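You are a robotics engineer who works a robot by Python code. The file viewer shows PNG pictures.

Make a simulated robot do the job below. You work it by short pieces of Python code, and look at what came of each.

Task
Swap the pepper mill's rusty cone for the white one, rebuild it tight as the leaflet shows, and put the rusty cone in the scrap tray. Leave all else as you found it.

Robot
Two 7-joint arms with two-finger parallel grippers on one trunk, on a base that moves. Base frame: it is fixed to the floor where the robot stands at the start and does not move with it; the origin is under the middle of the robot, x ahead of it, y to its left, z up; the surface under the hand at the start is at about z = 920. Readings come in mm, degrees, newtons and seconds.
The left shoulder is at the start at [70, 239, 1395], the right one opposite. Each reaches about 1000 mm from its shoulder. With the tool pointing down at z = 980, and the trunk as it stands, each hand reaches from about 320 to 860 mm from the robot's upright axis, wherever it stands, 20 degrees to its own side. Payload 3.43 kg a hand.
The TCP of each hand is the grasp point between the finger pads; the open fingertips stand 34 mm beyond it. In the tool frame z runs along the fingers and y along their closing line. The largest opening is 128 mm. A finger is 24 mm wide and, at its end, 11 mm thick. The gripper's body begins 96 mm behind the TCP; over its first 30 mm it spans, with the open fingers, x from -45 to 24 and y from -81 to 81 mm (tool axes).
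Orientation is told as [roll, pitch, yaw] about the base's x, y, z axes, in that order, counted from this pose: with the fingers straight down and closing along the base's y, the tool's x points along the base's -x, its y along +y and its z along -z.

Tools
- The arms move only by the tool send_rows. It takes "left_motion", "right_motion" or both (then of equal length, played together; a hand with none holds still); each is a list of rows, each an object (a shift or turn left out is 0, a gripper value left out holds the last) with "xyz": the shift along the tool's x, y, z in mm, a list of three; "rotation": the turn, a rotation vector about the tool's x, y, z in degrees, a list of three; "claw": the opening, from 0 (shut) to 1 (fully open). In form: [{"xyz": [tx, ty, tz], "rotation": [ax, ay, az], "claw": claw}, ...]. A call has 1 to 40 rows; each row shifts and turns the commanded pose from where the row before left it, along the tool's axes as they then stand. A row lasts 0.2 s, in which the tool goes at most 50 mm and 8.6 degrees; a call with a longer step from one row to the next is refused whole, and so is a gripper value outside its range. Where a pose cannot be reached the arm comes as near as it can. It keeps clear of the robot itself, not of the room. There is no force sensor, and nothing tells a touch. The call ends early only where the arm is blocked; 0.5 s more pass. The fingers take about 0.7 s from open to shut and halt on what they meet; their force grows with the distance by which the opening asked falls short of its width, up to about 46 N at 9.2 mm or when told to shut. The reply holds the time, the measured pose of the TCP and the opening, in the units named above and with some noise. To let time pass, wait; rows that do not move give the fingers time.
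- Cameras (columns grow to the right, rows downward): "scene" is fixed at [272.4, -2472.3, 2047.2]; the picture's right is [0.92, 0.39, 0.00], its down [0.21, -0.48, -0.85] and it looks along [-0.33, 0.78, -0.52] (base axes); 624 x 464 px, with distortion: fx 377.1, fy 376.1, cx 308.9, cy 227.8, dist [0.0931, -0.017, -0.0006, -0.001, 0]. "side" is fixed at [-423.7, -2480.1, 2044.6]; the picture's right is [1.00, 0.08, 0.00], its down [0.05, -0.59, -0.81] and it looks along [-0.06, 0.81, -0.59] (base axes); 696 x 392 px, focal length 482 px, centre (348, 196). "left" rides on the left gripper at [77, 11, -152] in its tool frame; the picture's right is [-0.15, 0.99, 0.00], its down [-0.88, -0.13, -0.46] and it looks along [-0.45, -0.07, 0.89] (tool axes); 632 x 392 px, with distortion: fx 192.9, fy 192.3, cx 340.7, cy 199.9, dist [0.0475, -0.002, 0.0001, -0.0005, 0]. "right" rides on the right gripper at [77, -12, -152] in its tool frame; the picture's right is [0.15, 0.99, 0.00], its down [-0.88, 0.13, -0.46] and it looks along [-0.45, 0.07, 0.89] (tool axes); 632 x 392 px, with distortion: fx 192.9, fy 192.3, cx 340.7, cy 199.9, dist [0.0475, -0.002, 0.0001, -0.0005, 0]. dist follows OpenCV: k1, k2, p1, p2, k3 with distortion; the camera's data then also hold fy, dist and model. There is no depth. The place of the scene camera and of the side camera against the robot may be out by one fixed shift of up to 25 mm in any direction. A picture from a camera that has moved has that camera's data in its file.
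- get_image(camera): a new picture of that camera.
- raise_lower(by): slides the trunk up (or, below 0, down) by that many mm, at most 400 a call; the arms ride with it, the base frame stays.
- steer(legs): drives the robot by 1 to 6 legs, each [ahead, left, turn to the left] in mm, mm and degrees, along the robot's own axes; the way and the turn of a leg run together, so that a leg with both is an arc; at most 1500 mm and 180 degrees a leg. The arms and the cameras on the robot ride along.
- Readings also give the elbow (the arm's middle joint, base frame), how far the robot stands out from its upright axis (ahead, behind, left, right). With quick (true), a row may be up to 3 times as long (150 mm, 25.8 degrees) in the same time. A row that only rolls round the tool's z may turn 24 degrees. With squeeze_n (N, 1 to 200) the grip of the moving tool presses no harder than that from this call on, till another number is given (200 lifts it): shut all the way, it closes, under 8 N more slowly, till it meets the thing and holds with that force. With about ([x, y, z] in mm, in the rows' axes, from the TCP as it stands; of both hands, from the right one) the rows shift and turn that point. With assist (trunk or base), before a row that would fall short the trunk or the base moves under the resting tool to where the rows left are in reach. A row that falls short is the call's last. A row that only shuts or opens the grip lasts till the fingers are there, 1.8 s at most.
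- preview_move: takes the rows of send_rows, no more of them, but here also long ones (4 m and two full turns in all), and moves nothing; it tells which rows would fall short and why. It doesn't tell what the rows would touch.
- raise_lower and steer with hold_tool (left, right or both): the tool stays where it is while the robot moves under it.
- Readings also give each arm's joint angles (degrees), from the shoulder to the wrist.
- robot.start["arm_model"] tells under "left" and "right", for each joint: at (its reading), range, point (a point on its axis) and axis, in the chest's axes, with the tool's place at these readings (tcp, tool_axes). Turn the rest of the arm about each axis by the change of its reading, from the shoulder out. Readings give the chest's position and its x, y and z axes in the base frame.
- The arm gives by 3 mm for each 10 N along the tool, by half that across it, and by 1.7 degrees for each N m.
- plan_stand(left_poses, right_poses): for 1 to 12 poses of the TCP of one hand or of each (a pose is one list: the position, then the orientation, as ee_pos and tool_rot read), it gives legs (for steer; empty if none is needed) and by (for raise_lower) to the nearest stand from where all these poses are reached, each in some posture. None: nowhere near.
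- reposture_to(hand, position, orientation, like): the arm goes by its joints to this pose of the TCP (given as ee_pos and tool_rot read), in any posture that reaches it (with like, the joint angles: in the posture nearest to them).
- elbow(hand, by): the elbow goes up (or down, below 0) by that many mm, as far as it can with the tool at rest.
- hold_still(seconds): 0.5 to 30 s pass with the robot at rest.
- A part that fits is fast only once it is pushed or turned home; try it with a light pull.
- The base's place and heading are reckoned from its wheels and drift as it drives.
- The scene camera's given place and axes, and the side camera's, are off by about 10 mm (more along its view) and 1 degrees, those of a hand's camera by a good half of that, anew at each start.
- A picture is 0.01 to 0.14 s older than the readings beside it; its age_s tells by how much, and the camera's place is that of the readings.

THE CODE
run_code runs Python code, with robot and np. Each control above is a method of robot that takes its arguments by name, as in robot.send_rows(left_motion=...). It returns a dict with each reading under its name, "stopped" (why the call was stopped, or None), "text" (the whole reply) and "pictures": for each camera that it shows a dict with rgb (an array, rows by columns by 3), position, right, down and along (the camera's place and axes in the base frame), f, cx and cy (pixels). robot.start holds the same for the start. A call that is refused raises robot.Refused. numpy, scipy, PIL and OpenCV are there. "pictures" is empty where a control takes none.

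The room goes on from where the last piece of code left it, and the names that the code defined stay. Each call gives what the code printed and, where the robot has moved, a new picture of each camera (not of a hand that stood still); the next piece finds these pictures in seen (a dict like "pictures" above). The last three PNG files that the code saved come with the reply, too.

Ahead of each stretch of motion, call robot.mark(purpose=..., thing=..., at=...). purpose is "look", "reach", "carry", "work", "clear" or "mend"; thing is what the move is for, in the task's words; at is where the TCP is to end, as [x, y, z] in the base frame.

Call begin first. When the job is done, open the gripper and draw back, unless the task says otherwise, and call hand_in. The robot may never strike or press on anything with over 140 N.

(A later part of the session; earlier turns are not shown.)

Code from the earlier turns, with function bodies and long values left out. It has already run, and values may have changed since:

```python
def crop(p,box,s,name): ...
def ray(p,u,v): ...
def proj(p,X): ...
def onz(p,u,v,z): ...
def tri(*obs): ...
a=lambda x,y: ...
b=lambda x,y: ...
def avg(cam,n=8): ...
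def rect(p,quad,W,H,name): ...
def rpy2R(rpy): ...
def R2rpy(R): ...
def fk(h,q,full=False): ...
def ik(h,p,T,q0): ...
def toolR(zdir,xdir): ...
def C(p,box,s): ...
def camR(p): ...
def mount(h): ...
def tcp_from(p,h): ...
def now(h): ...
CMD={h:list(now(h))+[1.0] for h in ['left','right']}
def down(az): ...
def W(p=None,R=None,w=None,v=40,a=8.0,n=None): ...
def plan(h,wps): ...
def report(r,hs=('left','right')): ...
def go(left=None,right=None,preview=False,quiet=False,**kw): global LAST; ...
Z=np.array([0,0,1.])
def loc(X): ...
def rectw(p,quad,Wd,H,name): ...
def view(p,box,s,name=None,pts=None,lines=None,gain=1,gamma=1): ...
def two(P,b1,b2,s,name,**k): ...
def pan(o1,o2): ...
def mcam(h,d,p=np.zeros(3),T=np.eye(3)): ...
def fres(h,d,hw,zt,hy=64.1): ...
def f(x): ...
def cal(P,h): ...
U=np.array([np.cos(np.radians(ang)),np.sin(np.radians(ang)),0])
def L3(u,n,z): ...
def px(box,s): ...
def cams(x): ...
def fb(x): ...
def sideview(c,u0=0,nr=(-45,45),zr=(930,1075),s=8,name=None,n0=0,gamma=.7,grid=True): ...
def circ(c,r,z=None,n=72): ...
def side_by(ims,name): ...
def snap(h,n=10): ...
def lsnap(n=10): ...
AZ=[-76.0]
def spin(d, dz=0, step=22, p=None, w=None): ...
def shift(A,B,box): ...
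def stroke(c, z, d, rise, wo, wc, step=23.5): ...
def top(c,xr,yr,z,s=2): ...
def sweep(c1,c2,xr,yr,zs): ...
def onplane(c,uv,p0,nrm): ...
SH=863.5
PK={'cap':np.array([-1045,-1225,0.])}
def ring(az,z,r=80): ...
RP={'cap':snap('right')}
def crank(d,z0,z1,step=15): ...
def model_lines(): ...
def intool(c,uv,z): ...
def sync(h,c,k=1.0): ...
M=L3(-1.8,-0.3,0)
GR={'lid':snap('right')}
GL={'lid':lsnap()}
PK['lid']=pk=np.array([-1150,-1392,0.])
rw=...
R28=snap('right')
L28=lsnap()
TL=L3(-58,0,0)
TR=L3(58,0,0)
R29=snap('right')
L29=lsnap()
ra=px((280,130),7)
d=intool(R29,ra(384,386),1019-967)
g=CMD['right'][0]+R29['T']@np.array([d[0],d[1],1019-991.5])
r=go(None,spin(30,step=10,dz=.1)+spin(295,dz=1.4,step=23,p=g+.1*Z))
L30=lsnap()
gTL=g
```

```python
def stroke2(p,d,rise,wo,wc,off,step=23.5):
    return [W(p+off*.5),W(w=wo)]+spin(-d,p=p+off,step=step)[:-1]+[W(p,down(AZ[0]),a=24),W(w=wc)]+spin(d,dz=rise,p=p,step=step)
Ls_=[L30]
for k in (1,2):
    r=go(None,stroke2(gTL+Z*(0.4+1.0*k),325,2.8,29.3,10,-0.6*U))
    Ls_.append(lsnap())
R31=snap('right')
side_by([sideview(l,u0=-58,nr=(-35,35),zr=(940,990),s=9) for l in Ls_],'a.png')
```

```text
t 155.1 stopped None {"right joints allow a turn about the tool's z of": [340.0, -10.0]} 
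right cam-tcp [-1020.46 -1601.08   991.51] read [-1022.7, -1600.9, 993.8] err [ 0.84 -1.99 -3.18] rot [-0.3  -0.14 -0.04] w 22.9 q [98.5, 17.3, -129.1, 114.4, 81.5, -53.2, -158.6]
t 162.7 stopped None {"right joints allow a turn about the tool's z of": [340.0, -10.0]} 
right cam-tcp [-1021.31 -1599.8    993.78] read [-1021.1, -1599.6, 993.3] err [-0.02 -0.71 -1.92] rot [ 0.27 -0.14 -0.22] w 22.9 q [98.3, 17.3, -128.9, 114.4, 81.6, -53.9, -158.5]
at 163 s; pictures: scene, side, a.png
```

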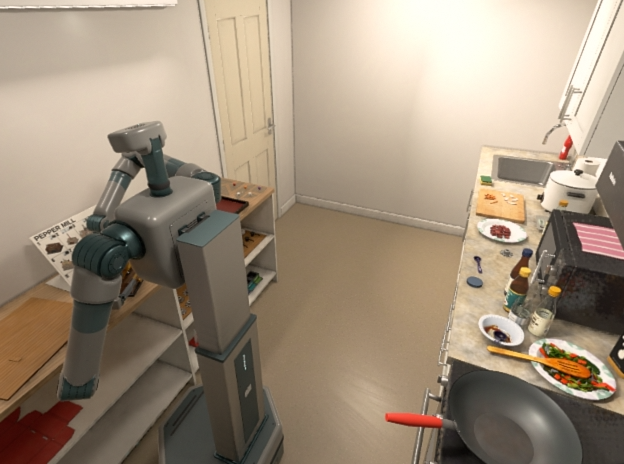

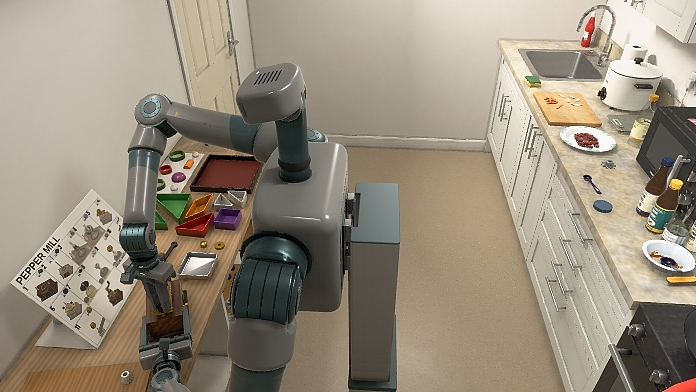

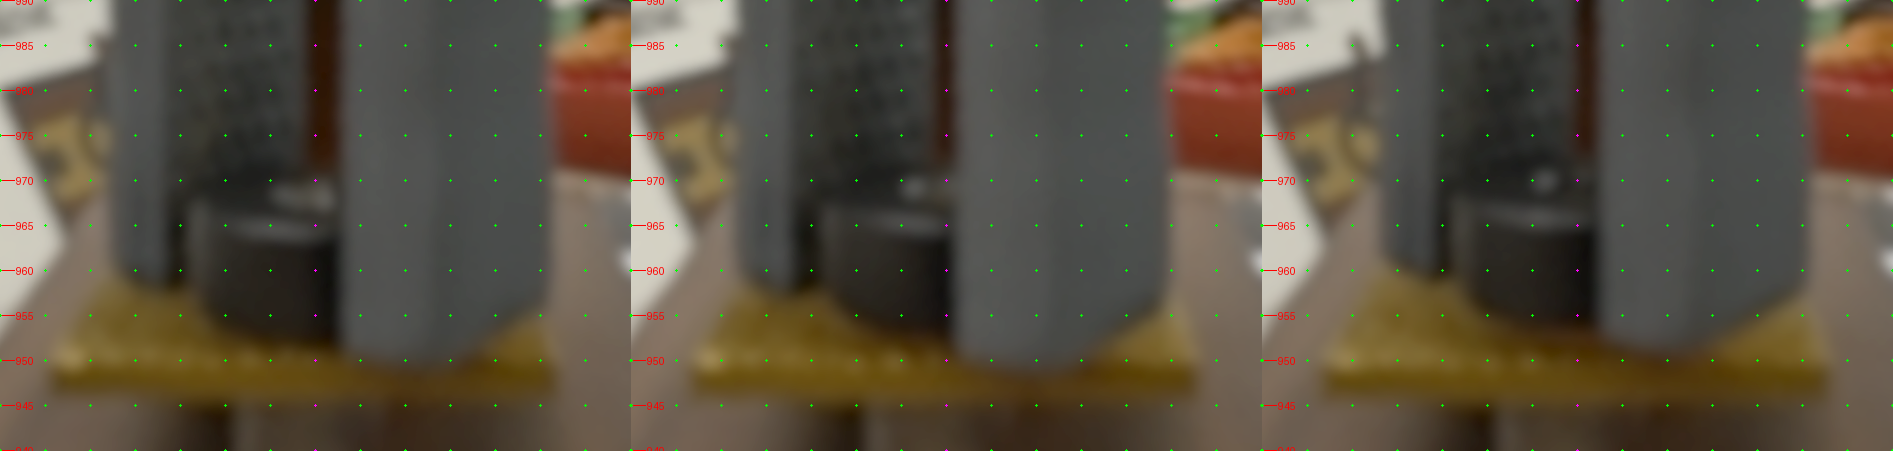

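```python
r=go(None,stroke2(gTL+Z*3.2,325,3.0,29.3,10,-0.6*U))
Ls_.append(lsnap()); R32=snap('right')
side_by([sideview(l,u0=-58,nr=(-35,35),zr=(940,990),s=9) for l in Ls_[-2:]]+[view(R32,(305,165,365,220),9,gamma=.7)],'a.png')
```

```text
t 170.3 stopped None {"right joints allow a turn about the tool's z of": [340.0, -10.0]} 
right cam-tcp [-1020.21 -1600.24   996.44] read [-1021.4, -1599.8, 994.7] err [ 1.09 -1.15 -0.25] rot [ 0.09 -0.13 -0.03] w 22.9 q [98.4, 17.5, -128.6, 114.5, 81.8, -54.1, -158.9]
at 170 s; pictures: scene, side, a.png
```

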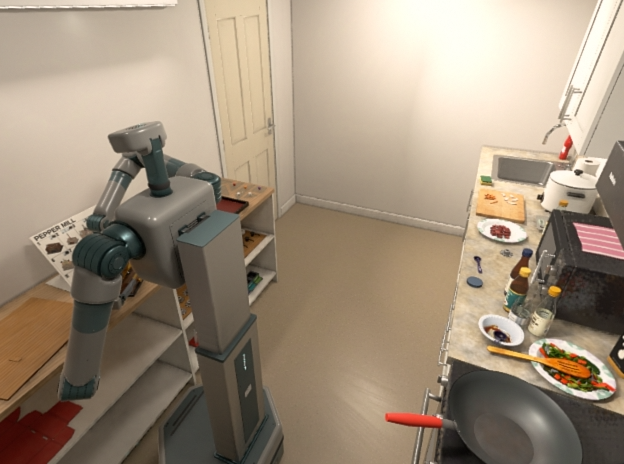

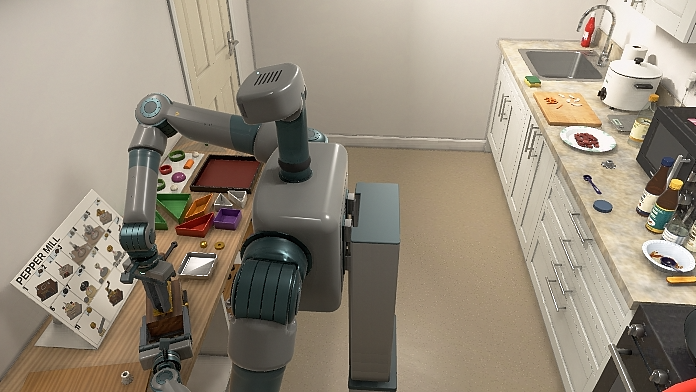

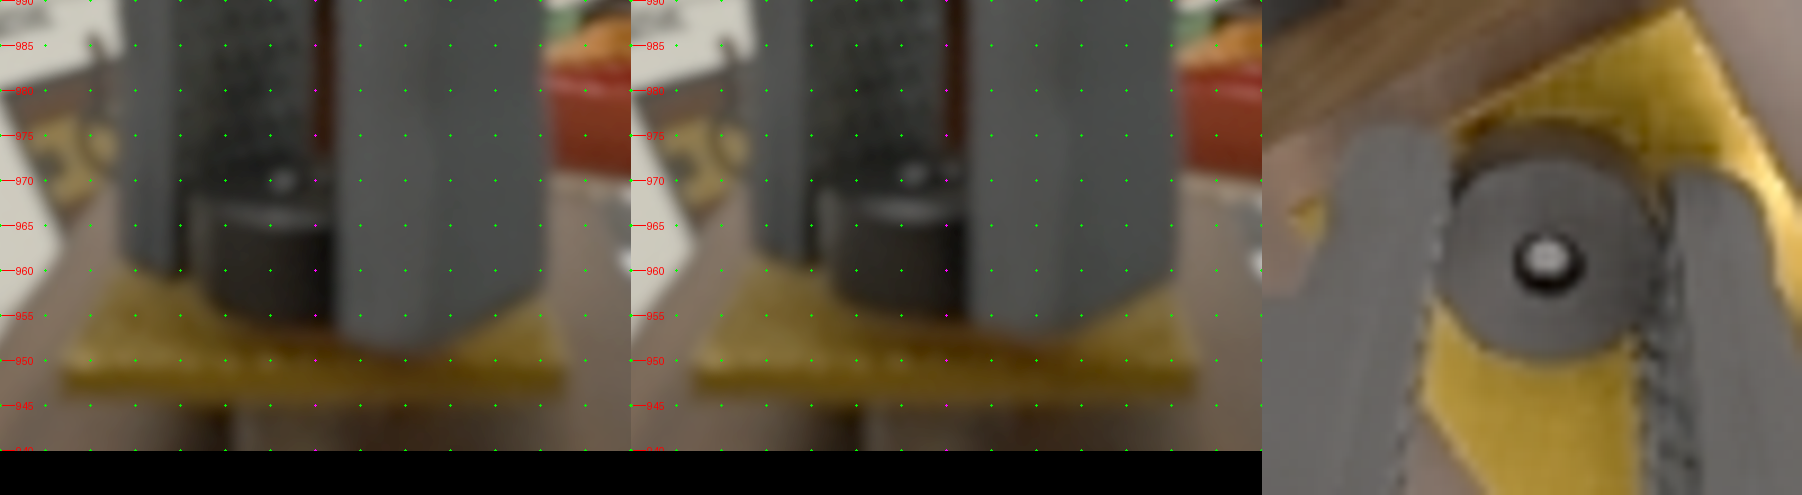

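```python
r=go(None,stroke2(gTL+Z*4.0,325,3.3,29.3,10,-0.6*U))
Ls_.append(lsnap()); R33=snap('right')
side_by([sideview(l,u0=-58,nr=(-35,35),zr=(940,990),s=9) for l in Ls_[-2:]]+[view(R33,(305,165,365,220),9,gamma=.7)],'a.png')
```

```text
t 178.3 stopped None {"right joints allow a turn about the tool's z of": [340.0, -10.0]} 
right cam-tcp [-1020.16 -1599.73   995.62] read [-1021.1, -1598.5, 996.3] err [ 1.14 -0.64 -2.18] rot [-0.01 -0.32 -0.06] w 24.1 q [98.4, 17.7, -128.5, 114.5, 82.0, -54.2, -159.2]
at 178 s; pictures: scene, side, a.png
```

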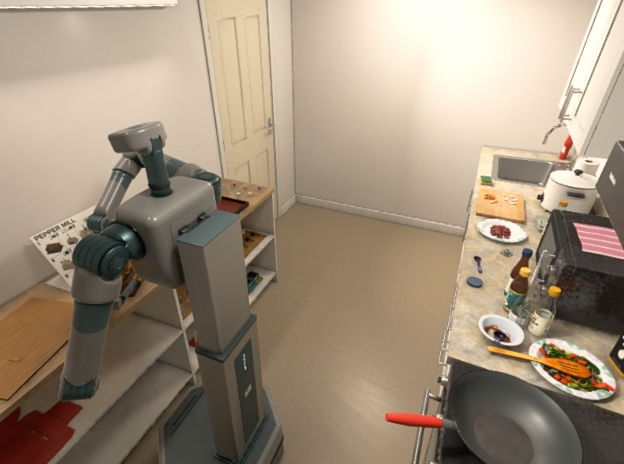

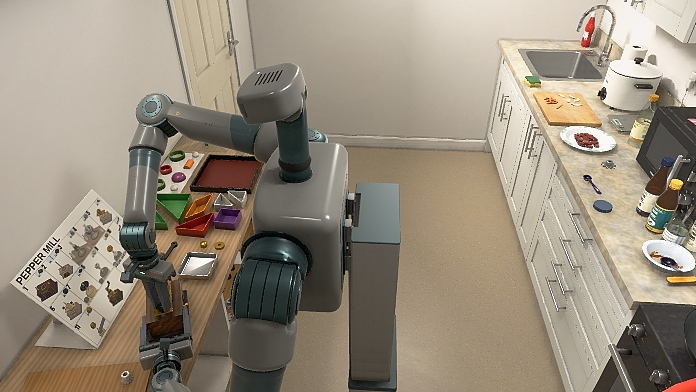

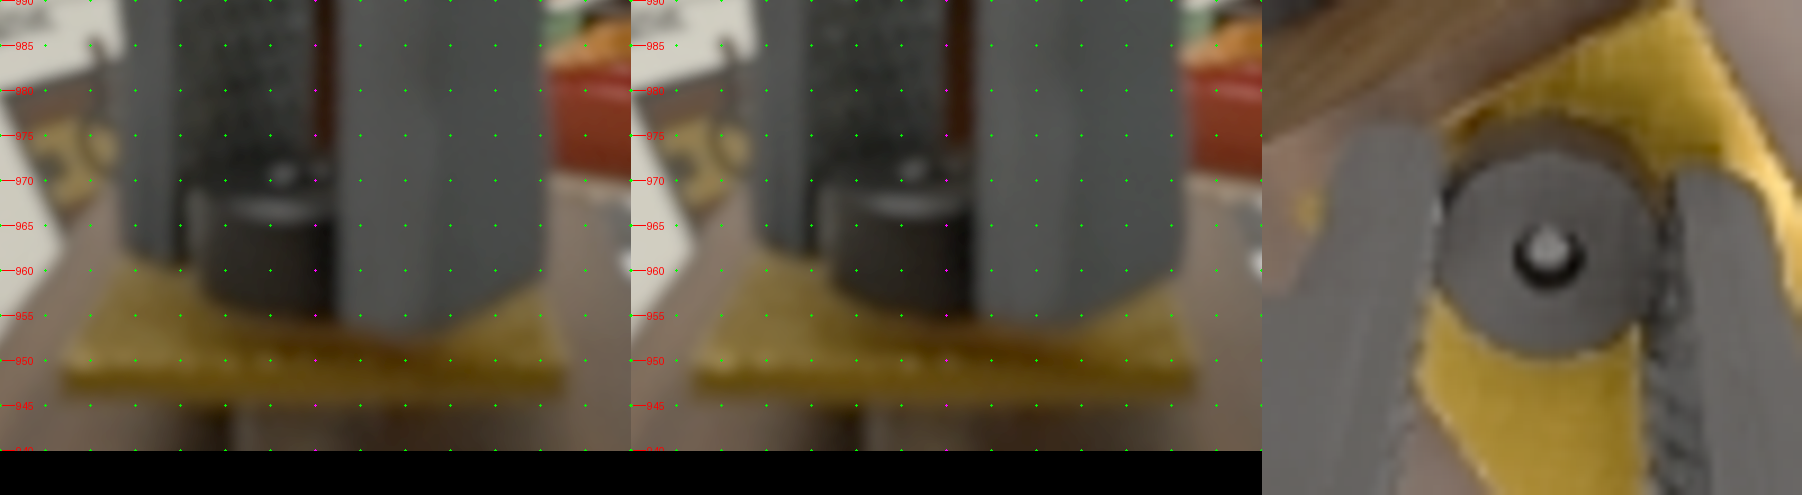

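```python
r=go(None,[W(CMD['right'][0]+2.5*Z,n=2)])
Ls_.append(lsnap()); R34=snap('right')
side_by([sideview(l,u0=-58,nr=(-35,35),zr=(940,990),s=9) for l in Ls_[-2:]]+[view(R34,(305,165,365,220),9,gamma=.7)],'a.png')
print(shift(Ls_[-2],Ls_[-1],(120,110,220,180)),shift(Ls_[-2],Ls_[-1],(300,200,390,250)))
```

```text
t 178.7 stopped None {"right joints allow a turn about the tool's z of": [340.0, -10.0]} 
right cam-tcp [-1020.36 -1599.84   995.55] read [-1021.3, -1598.7, 996.3] err [ 0.94 -0.75 -4.74] rot [-0.06 -0.31  0.07] w 24.1 q [98.4, 17.8, -128.4, 114.5, 82.0, -54.1, -159.4]
(array([-0.11, -0.15]), 0.999) (array([ 0.05, -0.01]), 0.995)
at 179 s; pictures: scene, side, a.png
```

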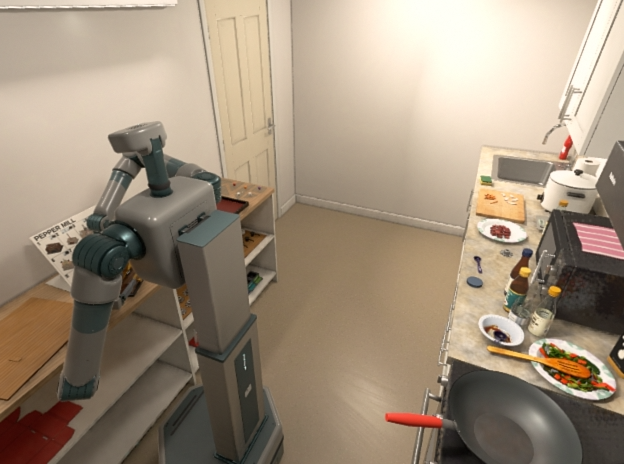

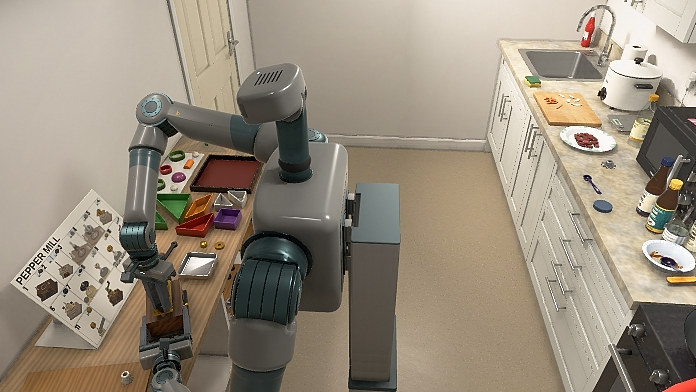

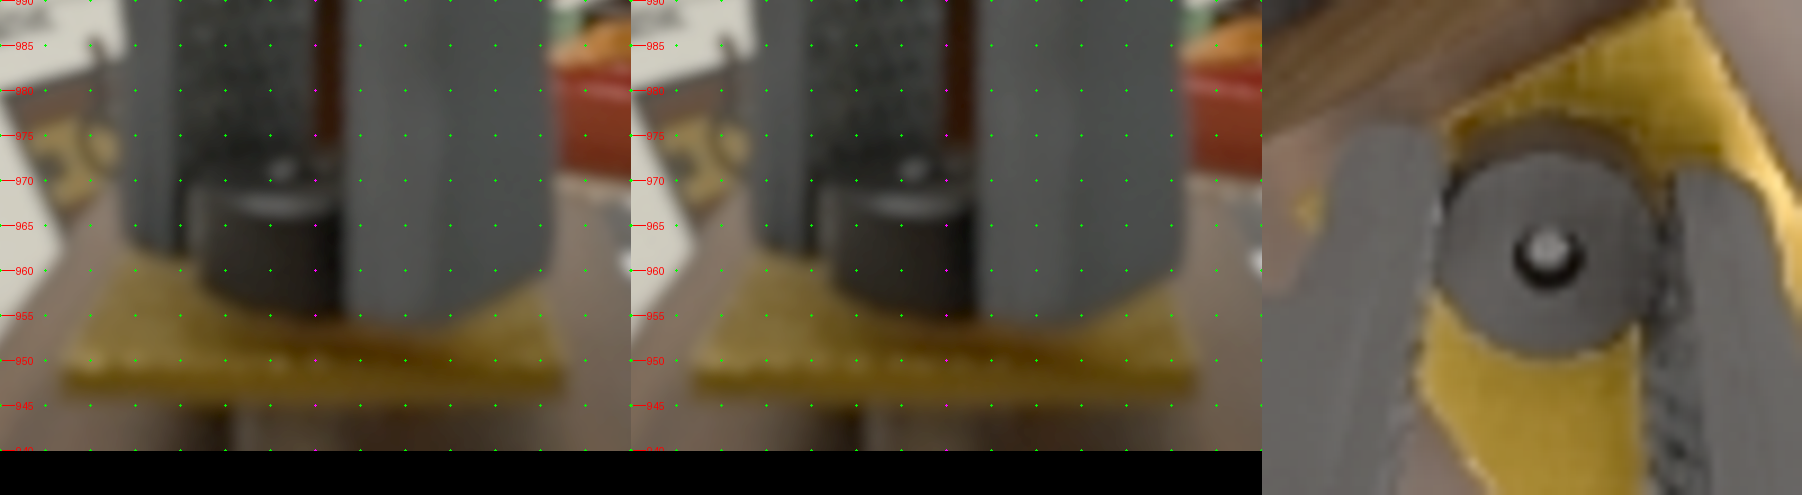

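```python
r=go(None,stroke2(gTL+Z*3.8,325,3.8,29.8,10,-0.6*U))
Ls_.append(lsnap()); R35=snap('right')
side_by([sideview(l,u0=-58,nr=(-35,35),zr=(940,990),s=9) for l in Ls_[-2:]]+[view(R35,(305,165,365,220),9,gamma=.7)],'a.png')
```

```text
t 186.4 stopped None {"right joints allow a turn about the tool's z of": [340.0, -10.0]} 
right cam-tcp [-1021.11 -1600.73   998.53] read [-1020.4, -1599.3, 998.5] err [ 0.18 -1.64  0.43] rot [-0.05 -0.   -0.12] w 24.9 q [98.3, 17.9, -128.0, 114.6, 81.8, -54.6, -159.1]
at 186 s; pictures: scene, side, a.png
```

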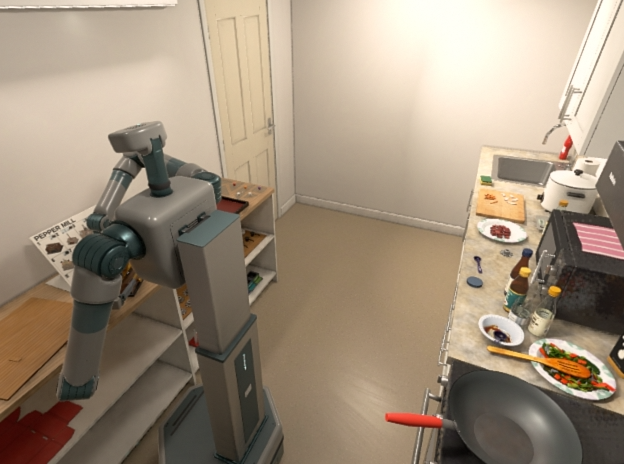

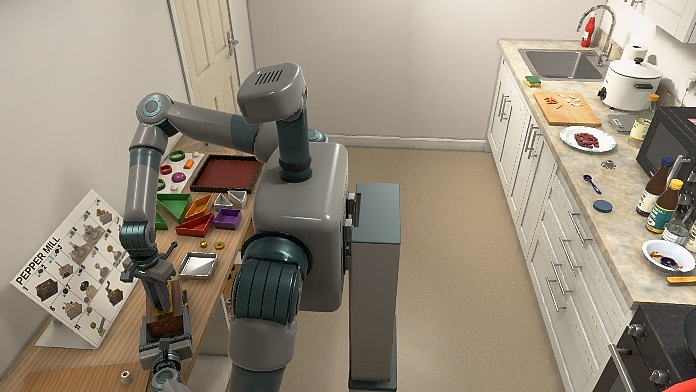

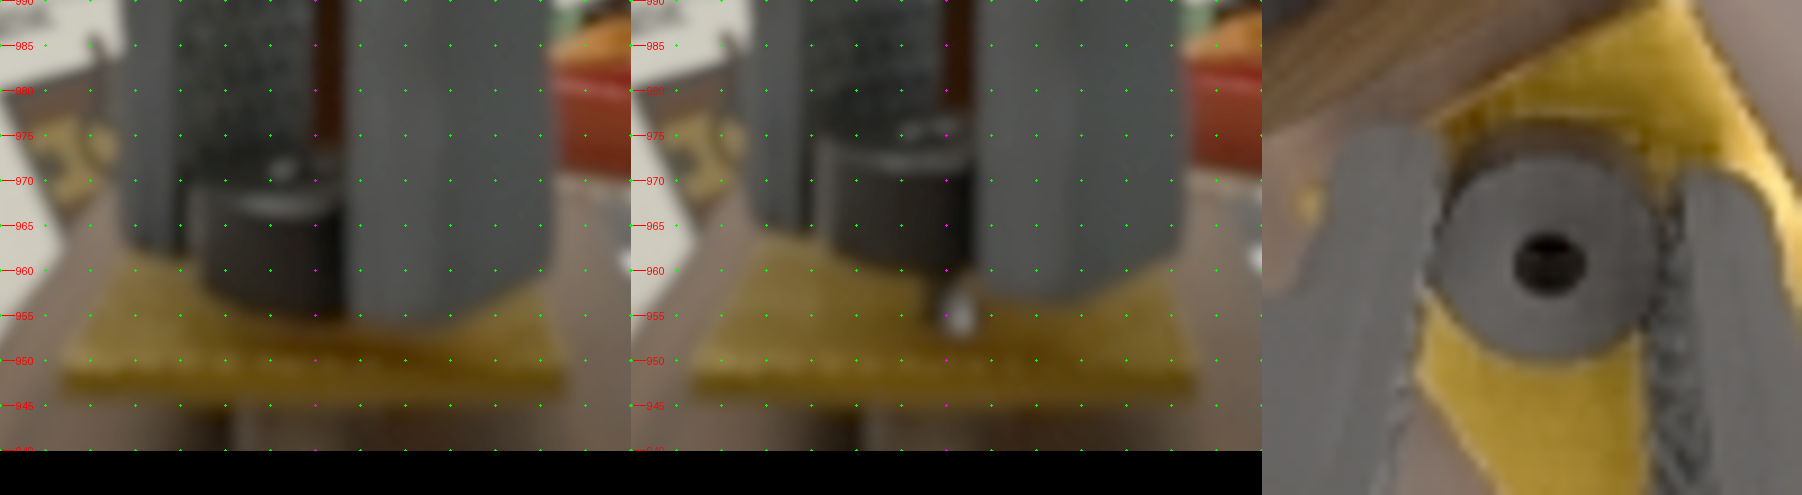

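```python
def path(pts,az1,vs,ws=None,amax=23):
    # polyline for the downward right hand, the roll spread evenly over its rows
    p=CMD['right'][0]; rows=[]
    for i,(q,v) in enumerate(zip(pts,vs)):
        q=np.array(q,float); n=max(1,int(np.ceil(np.linalg.norm(q-p)/v-1e-6)))
        rows+=[(p+(q-p)*(j+1)/n,None if ws is None else ws[i]) for j in range(n)]; p=q
    a0=AZ[0]; n=len(rows); assert abs(az1-a0)/n<=23.9,(n,az1-a0); AZ[0]=az1
    return [W(q,down(a0+(az1-a0)*(i+1)/n),w=w,v=50,a=24) for i,(q,w) in enumerate(rows)]
PK['tl']=pk=np.array([-1098,-1225,0.])
robot.mark(purpose="carry",thing="left thumb nut",at=[-1098,-1225,898])
rw=[W(gTL+Z*22,v=7)]; CMDs=CMD['right'][0]; CMD['right'][0]=gTL+Z*22
rw+=path([L3(-55,45,1025),L3(-10,85,1025),L3(60,85,1020),[-1080,-1270,985],pk+Z*935],0,[25,32,36,42,30]); CMD['right'][0]=CMDs
rw+=[W(pk+Z*905,v=15),W(pk+Z*897.5,v=4)]
go(None,rw,preview=True)
r=go(None,rw)
R36=snap('right'); view(R36,(270,120,410,260),5,'a.png',gamma=.8);
```

```text
21 every row is in reach
Traceback (most recent call last):
  File "code58", line 15, in <module>
    r=go(None,rw)
  File "code10", line 43, in go
    r=robot.send_rows(**args,**kw); LAST=r
Refused: row 4 steps farther than a row can; nothing moved
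at 186 s; pictures: scene, side
```

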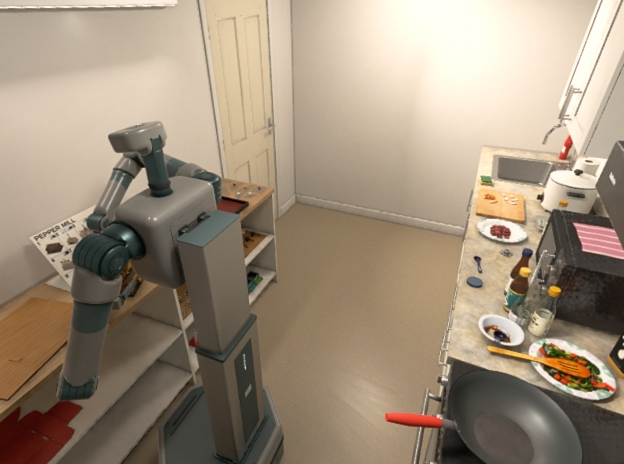

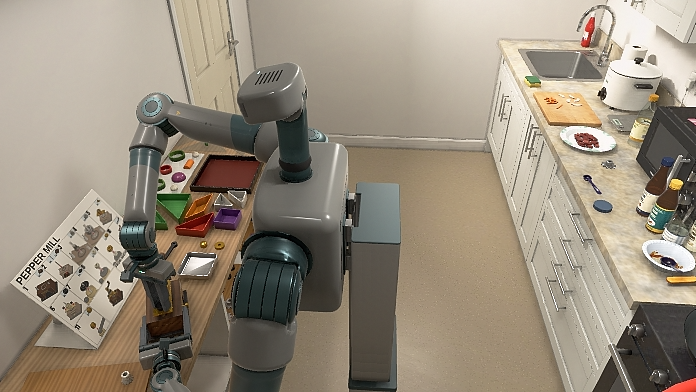

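```python
def path(pts,az1,vs,ws=None,p0=None):
    p=CMD['right'][0] if p0 is None else np.array(p0,float); rows=[]
    for i,(q,v) in enumerate(zip(pts,vs)):
        q=np.array(q,float); n=max(1,int(np.ceil(np.linalg.norm(q-p)/v-1e-6)))
        rows+=[(p+(q-p)*(j+1)/n,None if ws is None else ws[i]) for j in range(n)]; p=q
    a0=AZ[0]; n=len(rows); assert abs(az1-a0)/n<=8.55,(n,az1-a0); AZ[0]=az1
    return [W(q,down(a0+(az1-a0)*(i+1)/n),w=w,v=50,a=8.56) for i,(q,w) in enumerate(rows)]
AZ[0]=257
rw=[W(gTL+Z*22,v=7)]+path([L3(-55,45,1025),L3(-10,85,1025),L3(60,85,1020),[-1080,-1270,985],pk+Z*935],135,[25,32,36,42,30],p0=gTL+Z*22)
rw+=[W(pk+Z*905,v=15),W(pk+Z*897.5,v=4)]
r=go(None,rw)
R36=snap('right'); view(R36,(270,120,410,260),5,'a.png',gamma=.8);
```

```text
Traceback (most recent call last):
  File "code59", line 9, in <module>
    rw=[W(gTL+Z*22,v=7)]+path([L3(-55,45,1025),L3(-10,85,1025),L3(60,85,1020),[-1080,-1270,985],pk+Z*935],135,[25,32,36,42,30],p0=gTL+Z*22)
                         ~~~~^^^^^^^^^^^^^^^^^^^^^^^^^^^^^^^^^^^^^^^^^^^^^^^^^^^^^^^^^^^^^^^^^^^^^^^^^^^^^^^^^^^^^^^^^^^^^^^^^^^^^^^^^^^^^^
  File "code59", line 6, in path
    a0=AZ[0]; n=len(rows); assert abs(az1-a0)/n<=8.55,(n,az1-a0); AZ[0]=az1
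                                  ^^^^^^^^^^^^^^^^^^^
AssertionError: (14, -122)
at 186 s; pictures: none, as the robot has not moved
```

```python
rw=[W(gTL+Z*22,v=7)]+path([L3(-55,45,1025),L3(-10,85,1025),L3(60,85,1020),[-1080,-1270,985],pk+Z*935],140,[25,32,36,42,30],p0=gTL+Z*22)
rw+=[W(pk+Z*905,v=15),W(pk+Z*897.5,v=4)]
r=go(None,rw)
R36=snap('right'); view(R36,(270,120,410,260),5,'a.png',gamma=.8);
```

```text
t 191.4 stopped None {"right joints allow a turn about the tool's z of": [270.0, -70.0]} 
right cam-tcp [-1099.4  -1224.21   894.97] read [-1099.6, -1223.6, 894.3] err [-1.4   0.79 -2.53] rot [0.11 0.05 0.08] w 24.9 q [81.5, 56.8, -120.3, 90.3, 83.7, -52.6, -101.9]
at 191 s; pictures: scene, right, side, a.png
```

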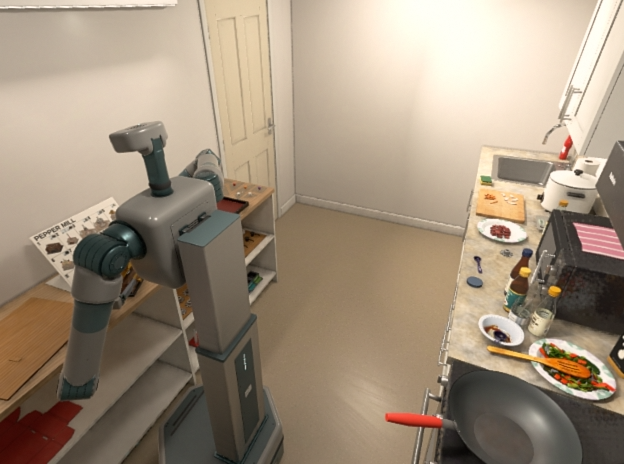

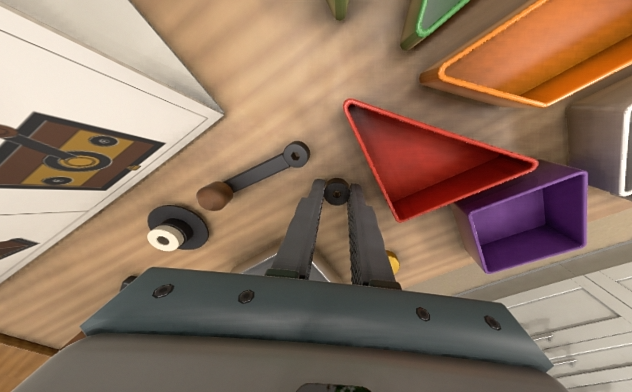

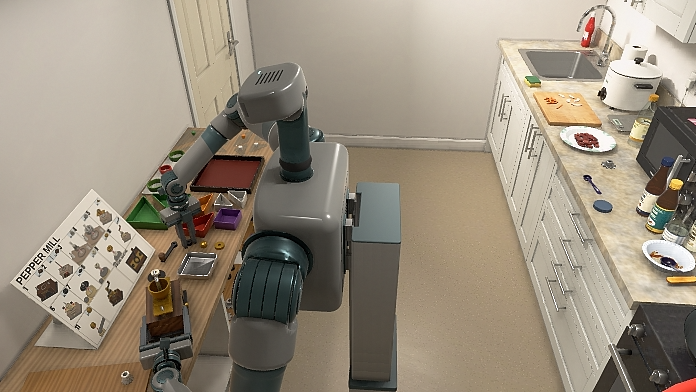

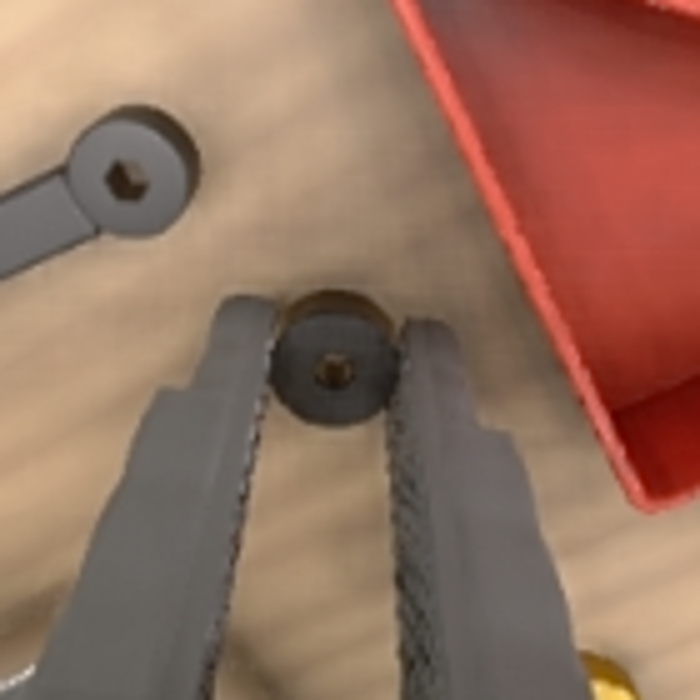

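```python
r=go(None,[W(w=37),W(pk+Z*950,v=26)],quiet=True)
RP['tl']=snap('right'); print(RP['tl']['tcp']-CMD['right'][0])
robot.mark(purpose="reach",thing="right thumb nut",at=(TR+Z*1018).round().tolist())
rw=path([[-1090,-1330,1050],TR+Z*1045+U*20,TR+Z*1040+4*U],25,[27,25,10],ws=[36,34,34])
rw+=spin(-92,p=TR+Z*1040+4*U,step=23.5)+[W(TR+Z*1018,v=12)]
r=go(None,rw)
R37=snap('right')
side_by([view(R37,(280,120,400,240),7,gamma=.8,lines=[circ(TR,12.5,967),circ(M,28.5,997.5)]),view(RP['tl'],(290,110,390,200),6,lines=[circ(pk,12.5,SH+11)])],'a.png')
```

```text
[-0.69 -0.51 -0.3 ]
t 197.6 stopped None {"right joints allow a turn about the tool's z of": [30.0, -310.0]} 
right cam-tcp [-1072.73 -1496.92  1018.4 ] read [-1073.1, -1495.2, 1017.8] err [-0.07 -0.81  0.4 ] rot [-0.07 -0.17  0.18] w 33.6 q [86.2, 38.1, -107.4, 111.8, 79.5, -72.8, 143.8]
at 198 s; pictures: scene, right, side, a.png
```

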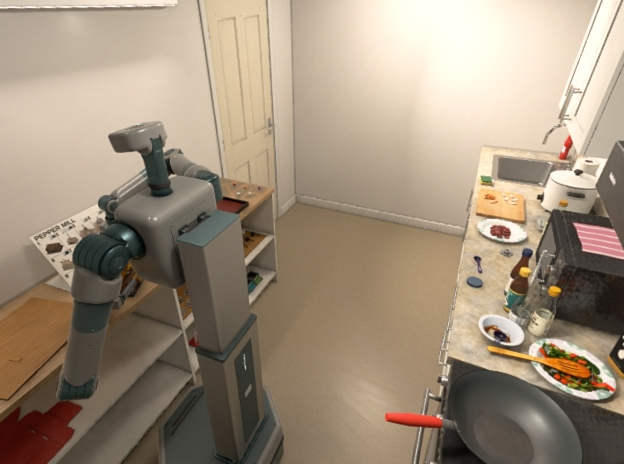

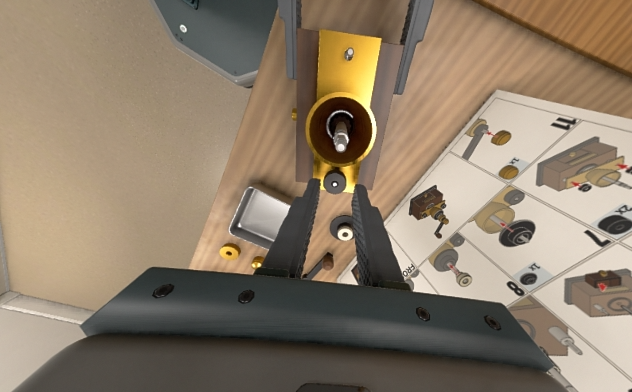

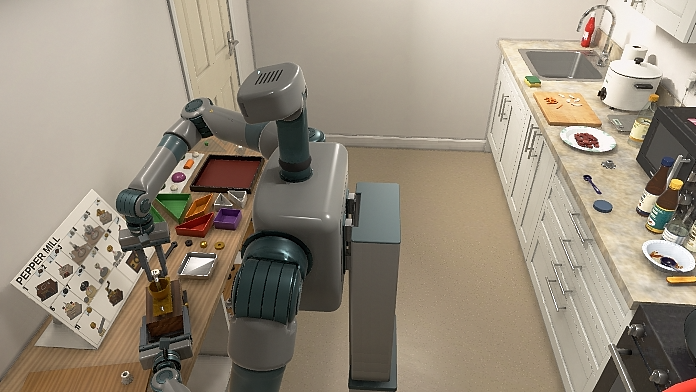

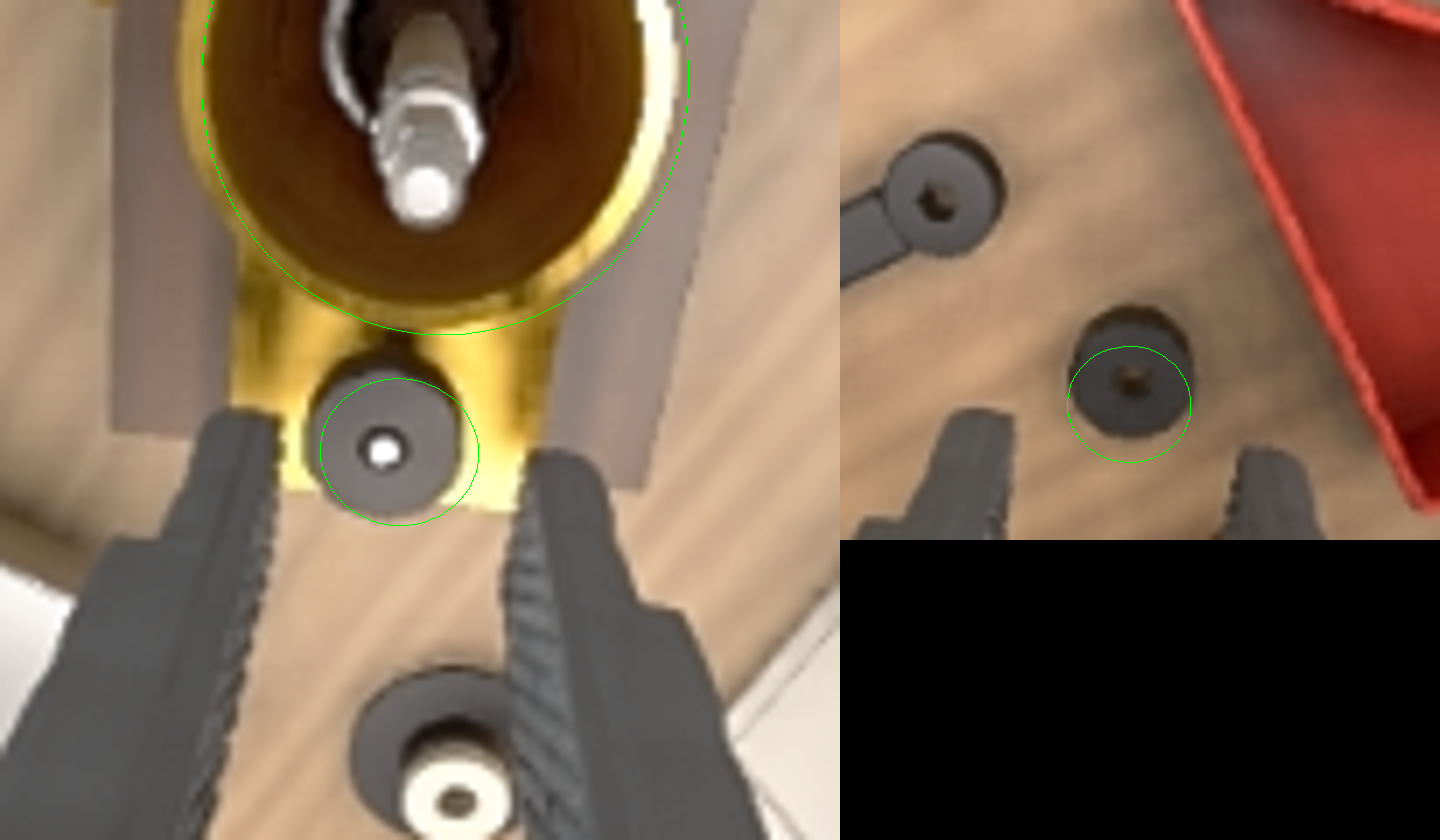

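```python
ra=px((280,120),7)
d=intool(R37,ra(383,448),1018.1-967); print(d)
g=CMD['right'][0]+R37['T']@np.array([d[0],d[1],1018.1-991.5]); print(loc(g)); gTR=g
robot.mark(purpose="work",thing="right thumb nut",at=g.round().tolist())
AZ[0]=-82
r=go(None,[W(g+7*Z,down(-82),w=32,v=10),W(g,v=4),W(w=10),W(n=1)],quiet=True); print(r['right_gripper_width'],r['right_joint angles'])
GR['tr']=snap('right')
r=go(None,spin(30,step=10,dz=.1)+spin(295,dz=1.2,step=23,p=g+.1*Z))
R38=snap('right')
side_by([view(GR['tr'],(290,140,390,250),7,gamma=.8),view(R38,(290,140,390,250),7,gamma=.8)],'a.png')
for nm,obs in {'hub':[(R36,*px((270,120),5)(128,180)),(RP['tl'],*px((290,110),6)(97,202)),(RP['crank'],*px((290,120),6)(282,329))],'tl':[(R36,*px((270,120),5)(333,371)),(RP['tl'],*px((290,110),6)(292,383))]}.items(): print(nm,tri(*obs))
```

```text
[ 0.69 -2.8  51.1 ]
[ 57.14   2.83 991.41]
23.6 [83.3, 37.6, -107.8, 110.8, 76.6, -71.8, 159.2]
t 203.6 stopped None {"right joints allow a turn about the tool's z of": [340.0, -10.0]} 
right cam-tcp [-1070.   -1498.3    993.49] read [-1069.7, -1497.1, 992.7] err [-0.26 -2.63  0.78] rot [-0.08  0.01  0.22] w 23.3 q [95.8, 32.6, -125.8, 111.0, 82.2, -57.8, -162.9]
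hub (array([-1151.45, -1234.43,   872.25]), [0.7, 1.0, 0.9])
tl (array([-1101.2 , -1222.62,   871.82]), [0.2, 0.2])
at 204 s; pictures: scene, right, side, a.png
```

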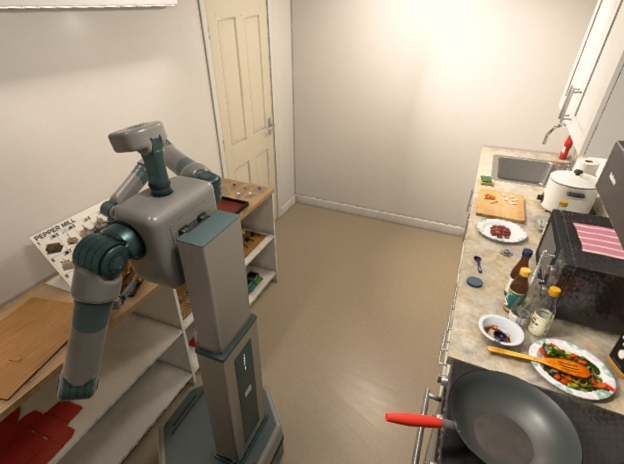

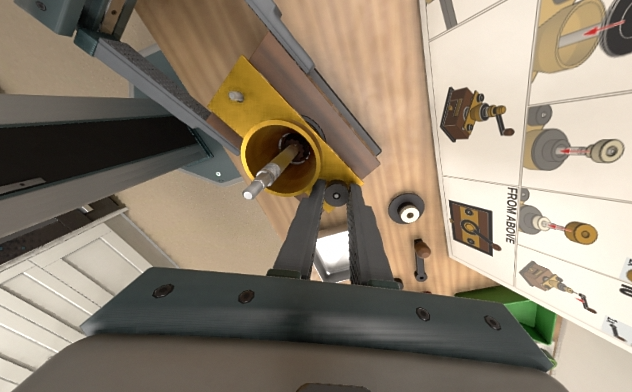

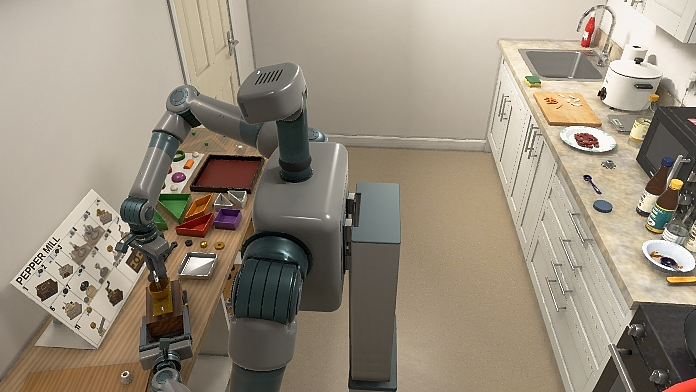

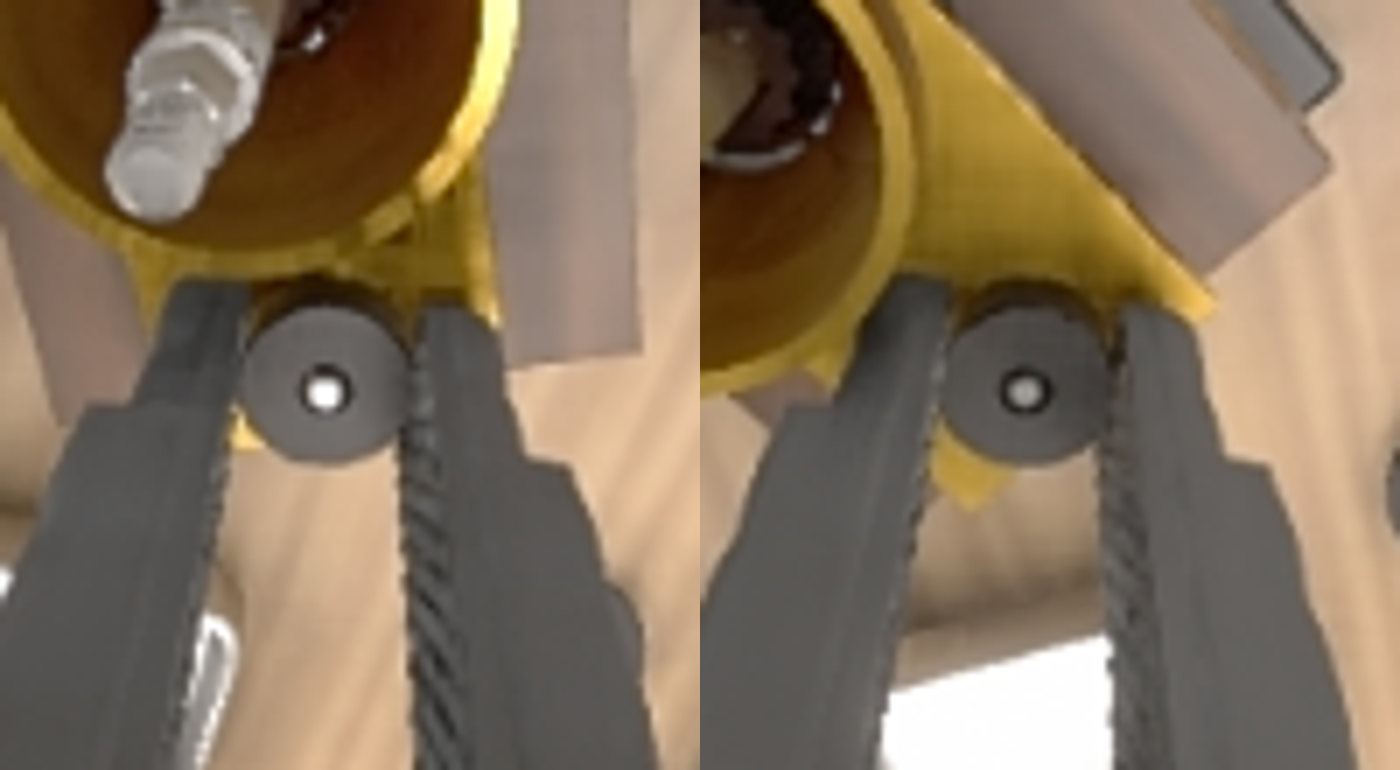

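```python
SH=862.0
Rs=[R38]
for k in (1,2,3,4):
    r=go(None,stroke2(gTR+Z*(0.2+0.72*k),325,1.6 if k<4 else 3.2,29.8,10,0.6*U))
    Rs.append(snap('right',6))
side_by([view(x,(305,165,365,220),6,gamma=.7) for x in Rs],'a.png')
```

```text
t 211.3 stopped None {"right joints allow a turn about the tool's z of": [340.0, -10.0]} 
right cam-tcp [-1068.79 -1497.61   994.17] read [-1068.2, -1497.0, 994.2] err [ 0.95 -1.94  0.24] rot [-0.11 -0.01  0.33] w 23.2 q [96.2, 32.7, -125.7, 111.2, 82.6, -57.9, -163.2]
t 219.0 stopped None {"right joints allow a turn about the tool's z of": [340.0, -10.0]} 
right cam-tcp [-1068.52 -1497.52   993.77] read [-1068.0, -1496.9, 993.8] err [ 1.21 -1.85 -0.87] rot [-0.08  0.04  0.41] w 23.2 q [95.4, 33.0, -125.1, 111.2, 81.9, -58.4, -163.1]
t 226.6 stopped None {"right joints allow a turn about the tool's z of": [340.0, -10.0]} 
right cam-tcp [-1068.62 -1497.76   994.52] read [-1068.0, -1497.1, 994.5] err [ 1.12 -2.09 -0.85] rot [-0.06 -0.01  0.19] w 23.2 q [95.5, 32.9, -125.0, 111.2, 82.0, -58.5, -162.9]
t 234.2 stopped None {"right joints allow a turn about the tool's z of": [340.0, -10.0]} 
right cam-tcp [-1069.72 -1496.47   996.98] read [-1070.6, -1497.4, 998.2] err [ 0.01 -0.8  -0.7 ] rot [-0.13 -0.12 -0.11] w 23.2 q [96.0, 33.0, -125.2, 111.1, 82.8, -58.3, -163.1]
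at 234 s; pictures: scene, right, side, a.png
```

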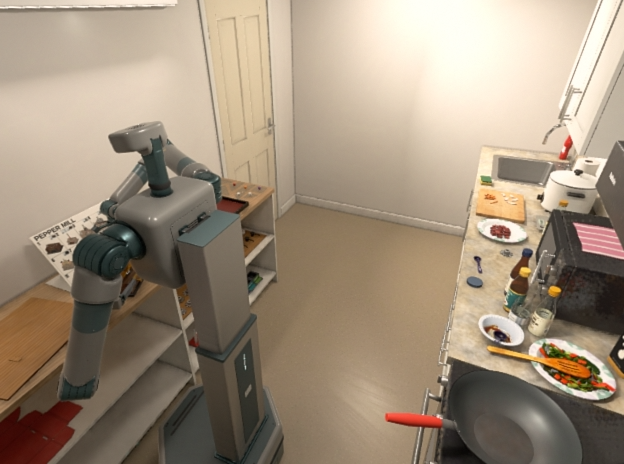

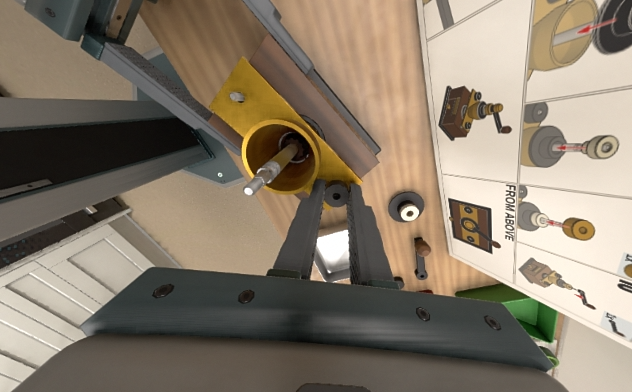

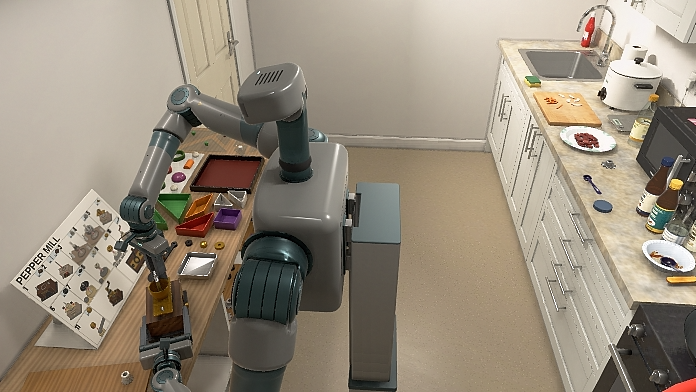

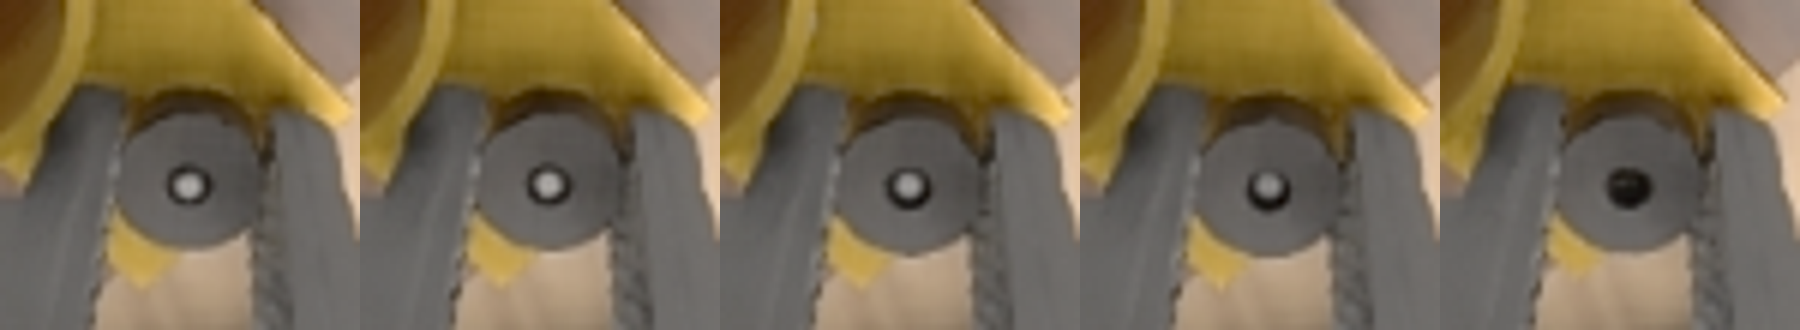

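```python
print(intool(Rs[-1],px((305,165),6)(188,184),22.5))
PK['tr']=pk=np.array([-1162,-1458,0.])
robot.mark(purpose="carry",thing="right thumb nut",at=[-1162,-1458,897])
rw=[W(gTR+Z*22,v=7)]+path([gTR+Z*30+[-45,25,0],pk+Z*985,pk+Z*930],228,[25,28,28],p0=gTR+Z*22)+[W(pk+Z*903,v=14),W(pk+Z*896,v=3.5)]
r=go(None,rw)
R39=snap('right'); view(R39,(270,120,410,260),5,'a.png',gamma=.8);
```

```text
[ 0.62 -0.36 22.5 ]
t 237.5 stopped None {"right joints allow a turn about the tool's z of": [340.0, 0.0]} 
right cam-tcp [-1160.96 -1461.26   894.89] read [-1161.7, -1459.4, 895.7] err [ 1.04 -3.26 -1.11] rot [-0.12  0.37  0.06] w 23.2 q [84.6, 29.4, -124.5, 85.4, 87.2, -52.3, -168.3]
at 238 s; pictures: scene, right, side, a.png
```

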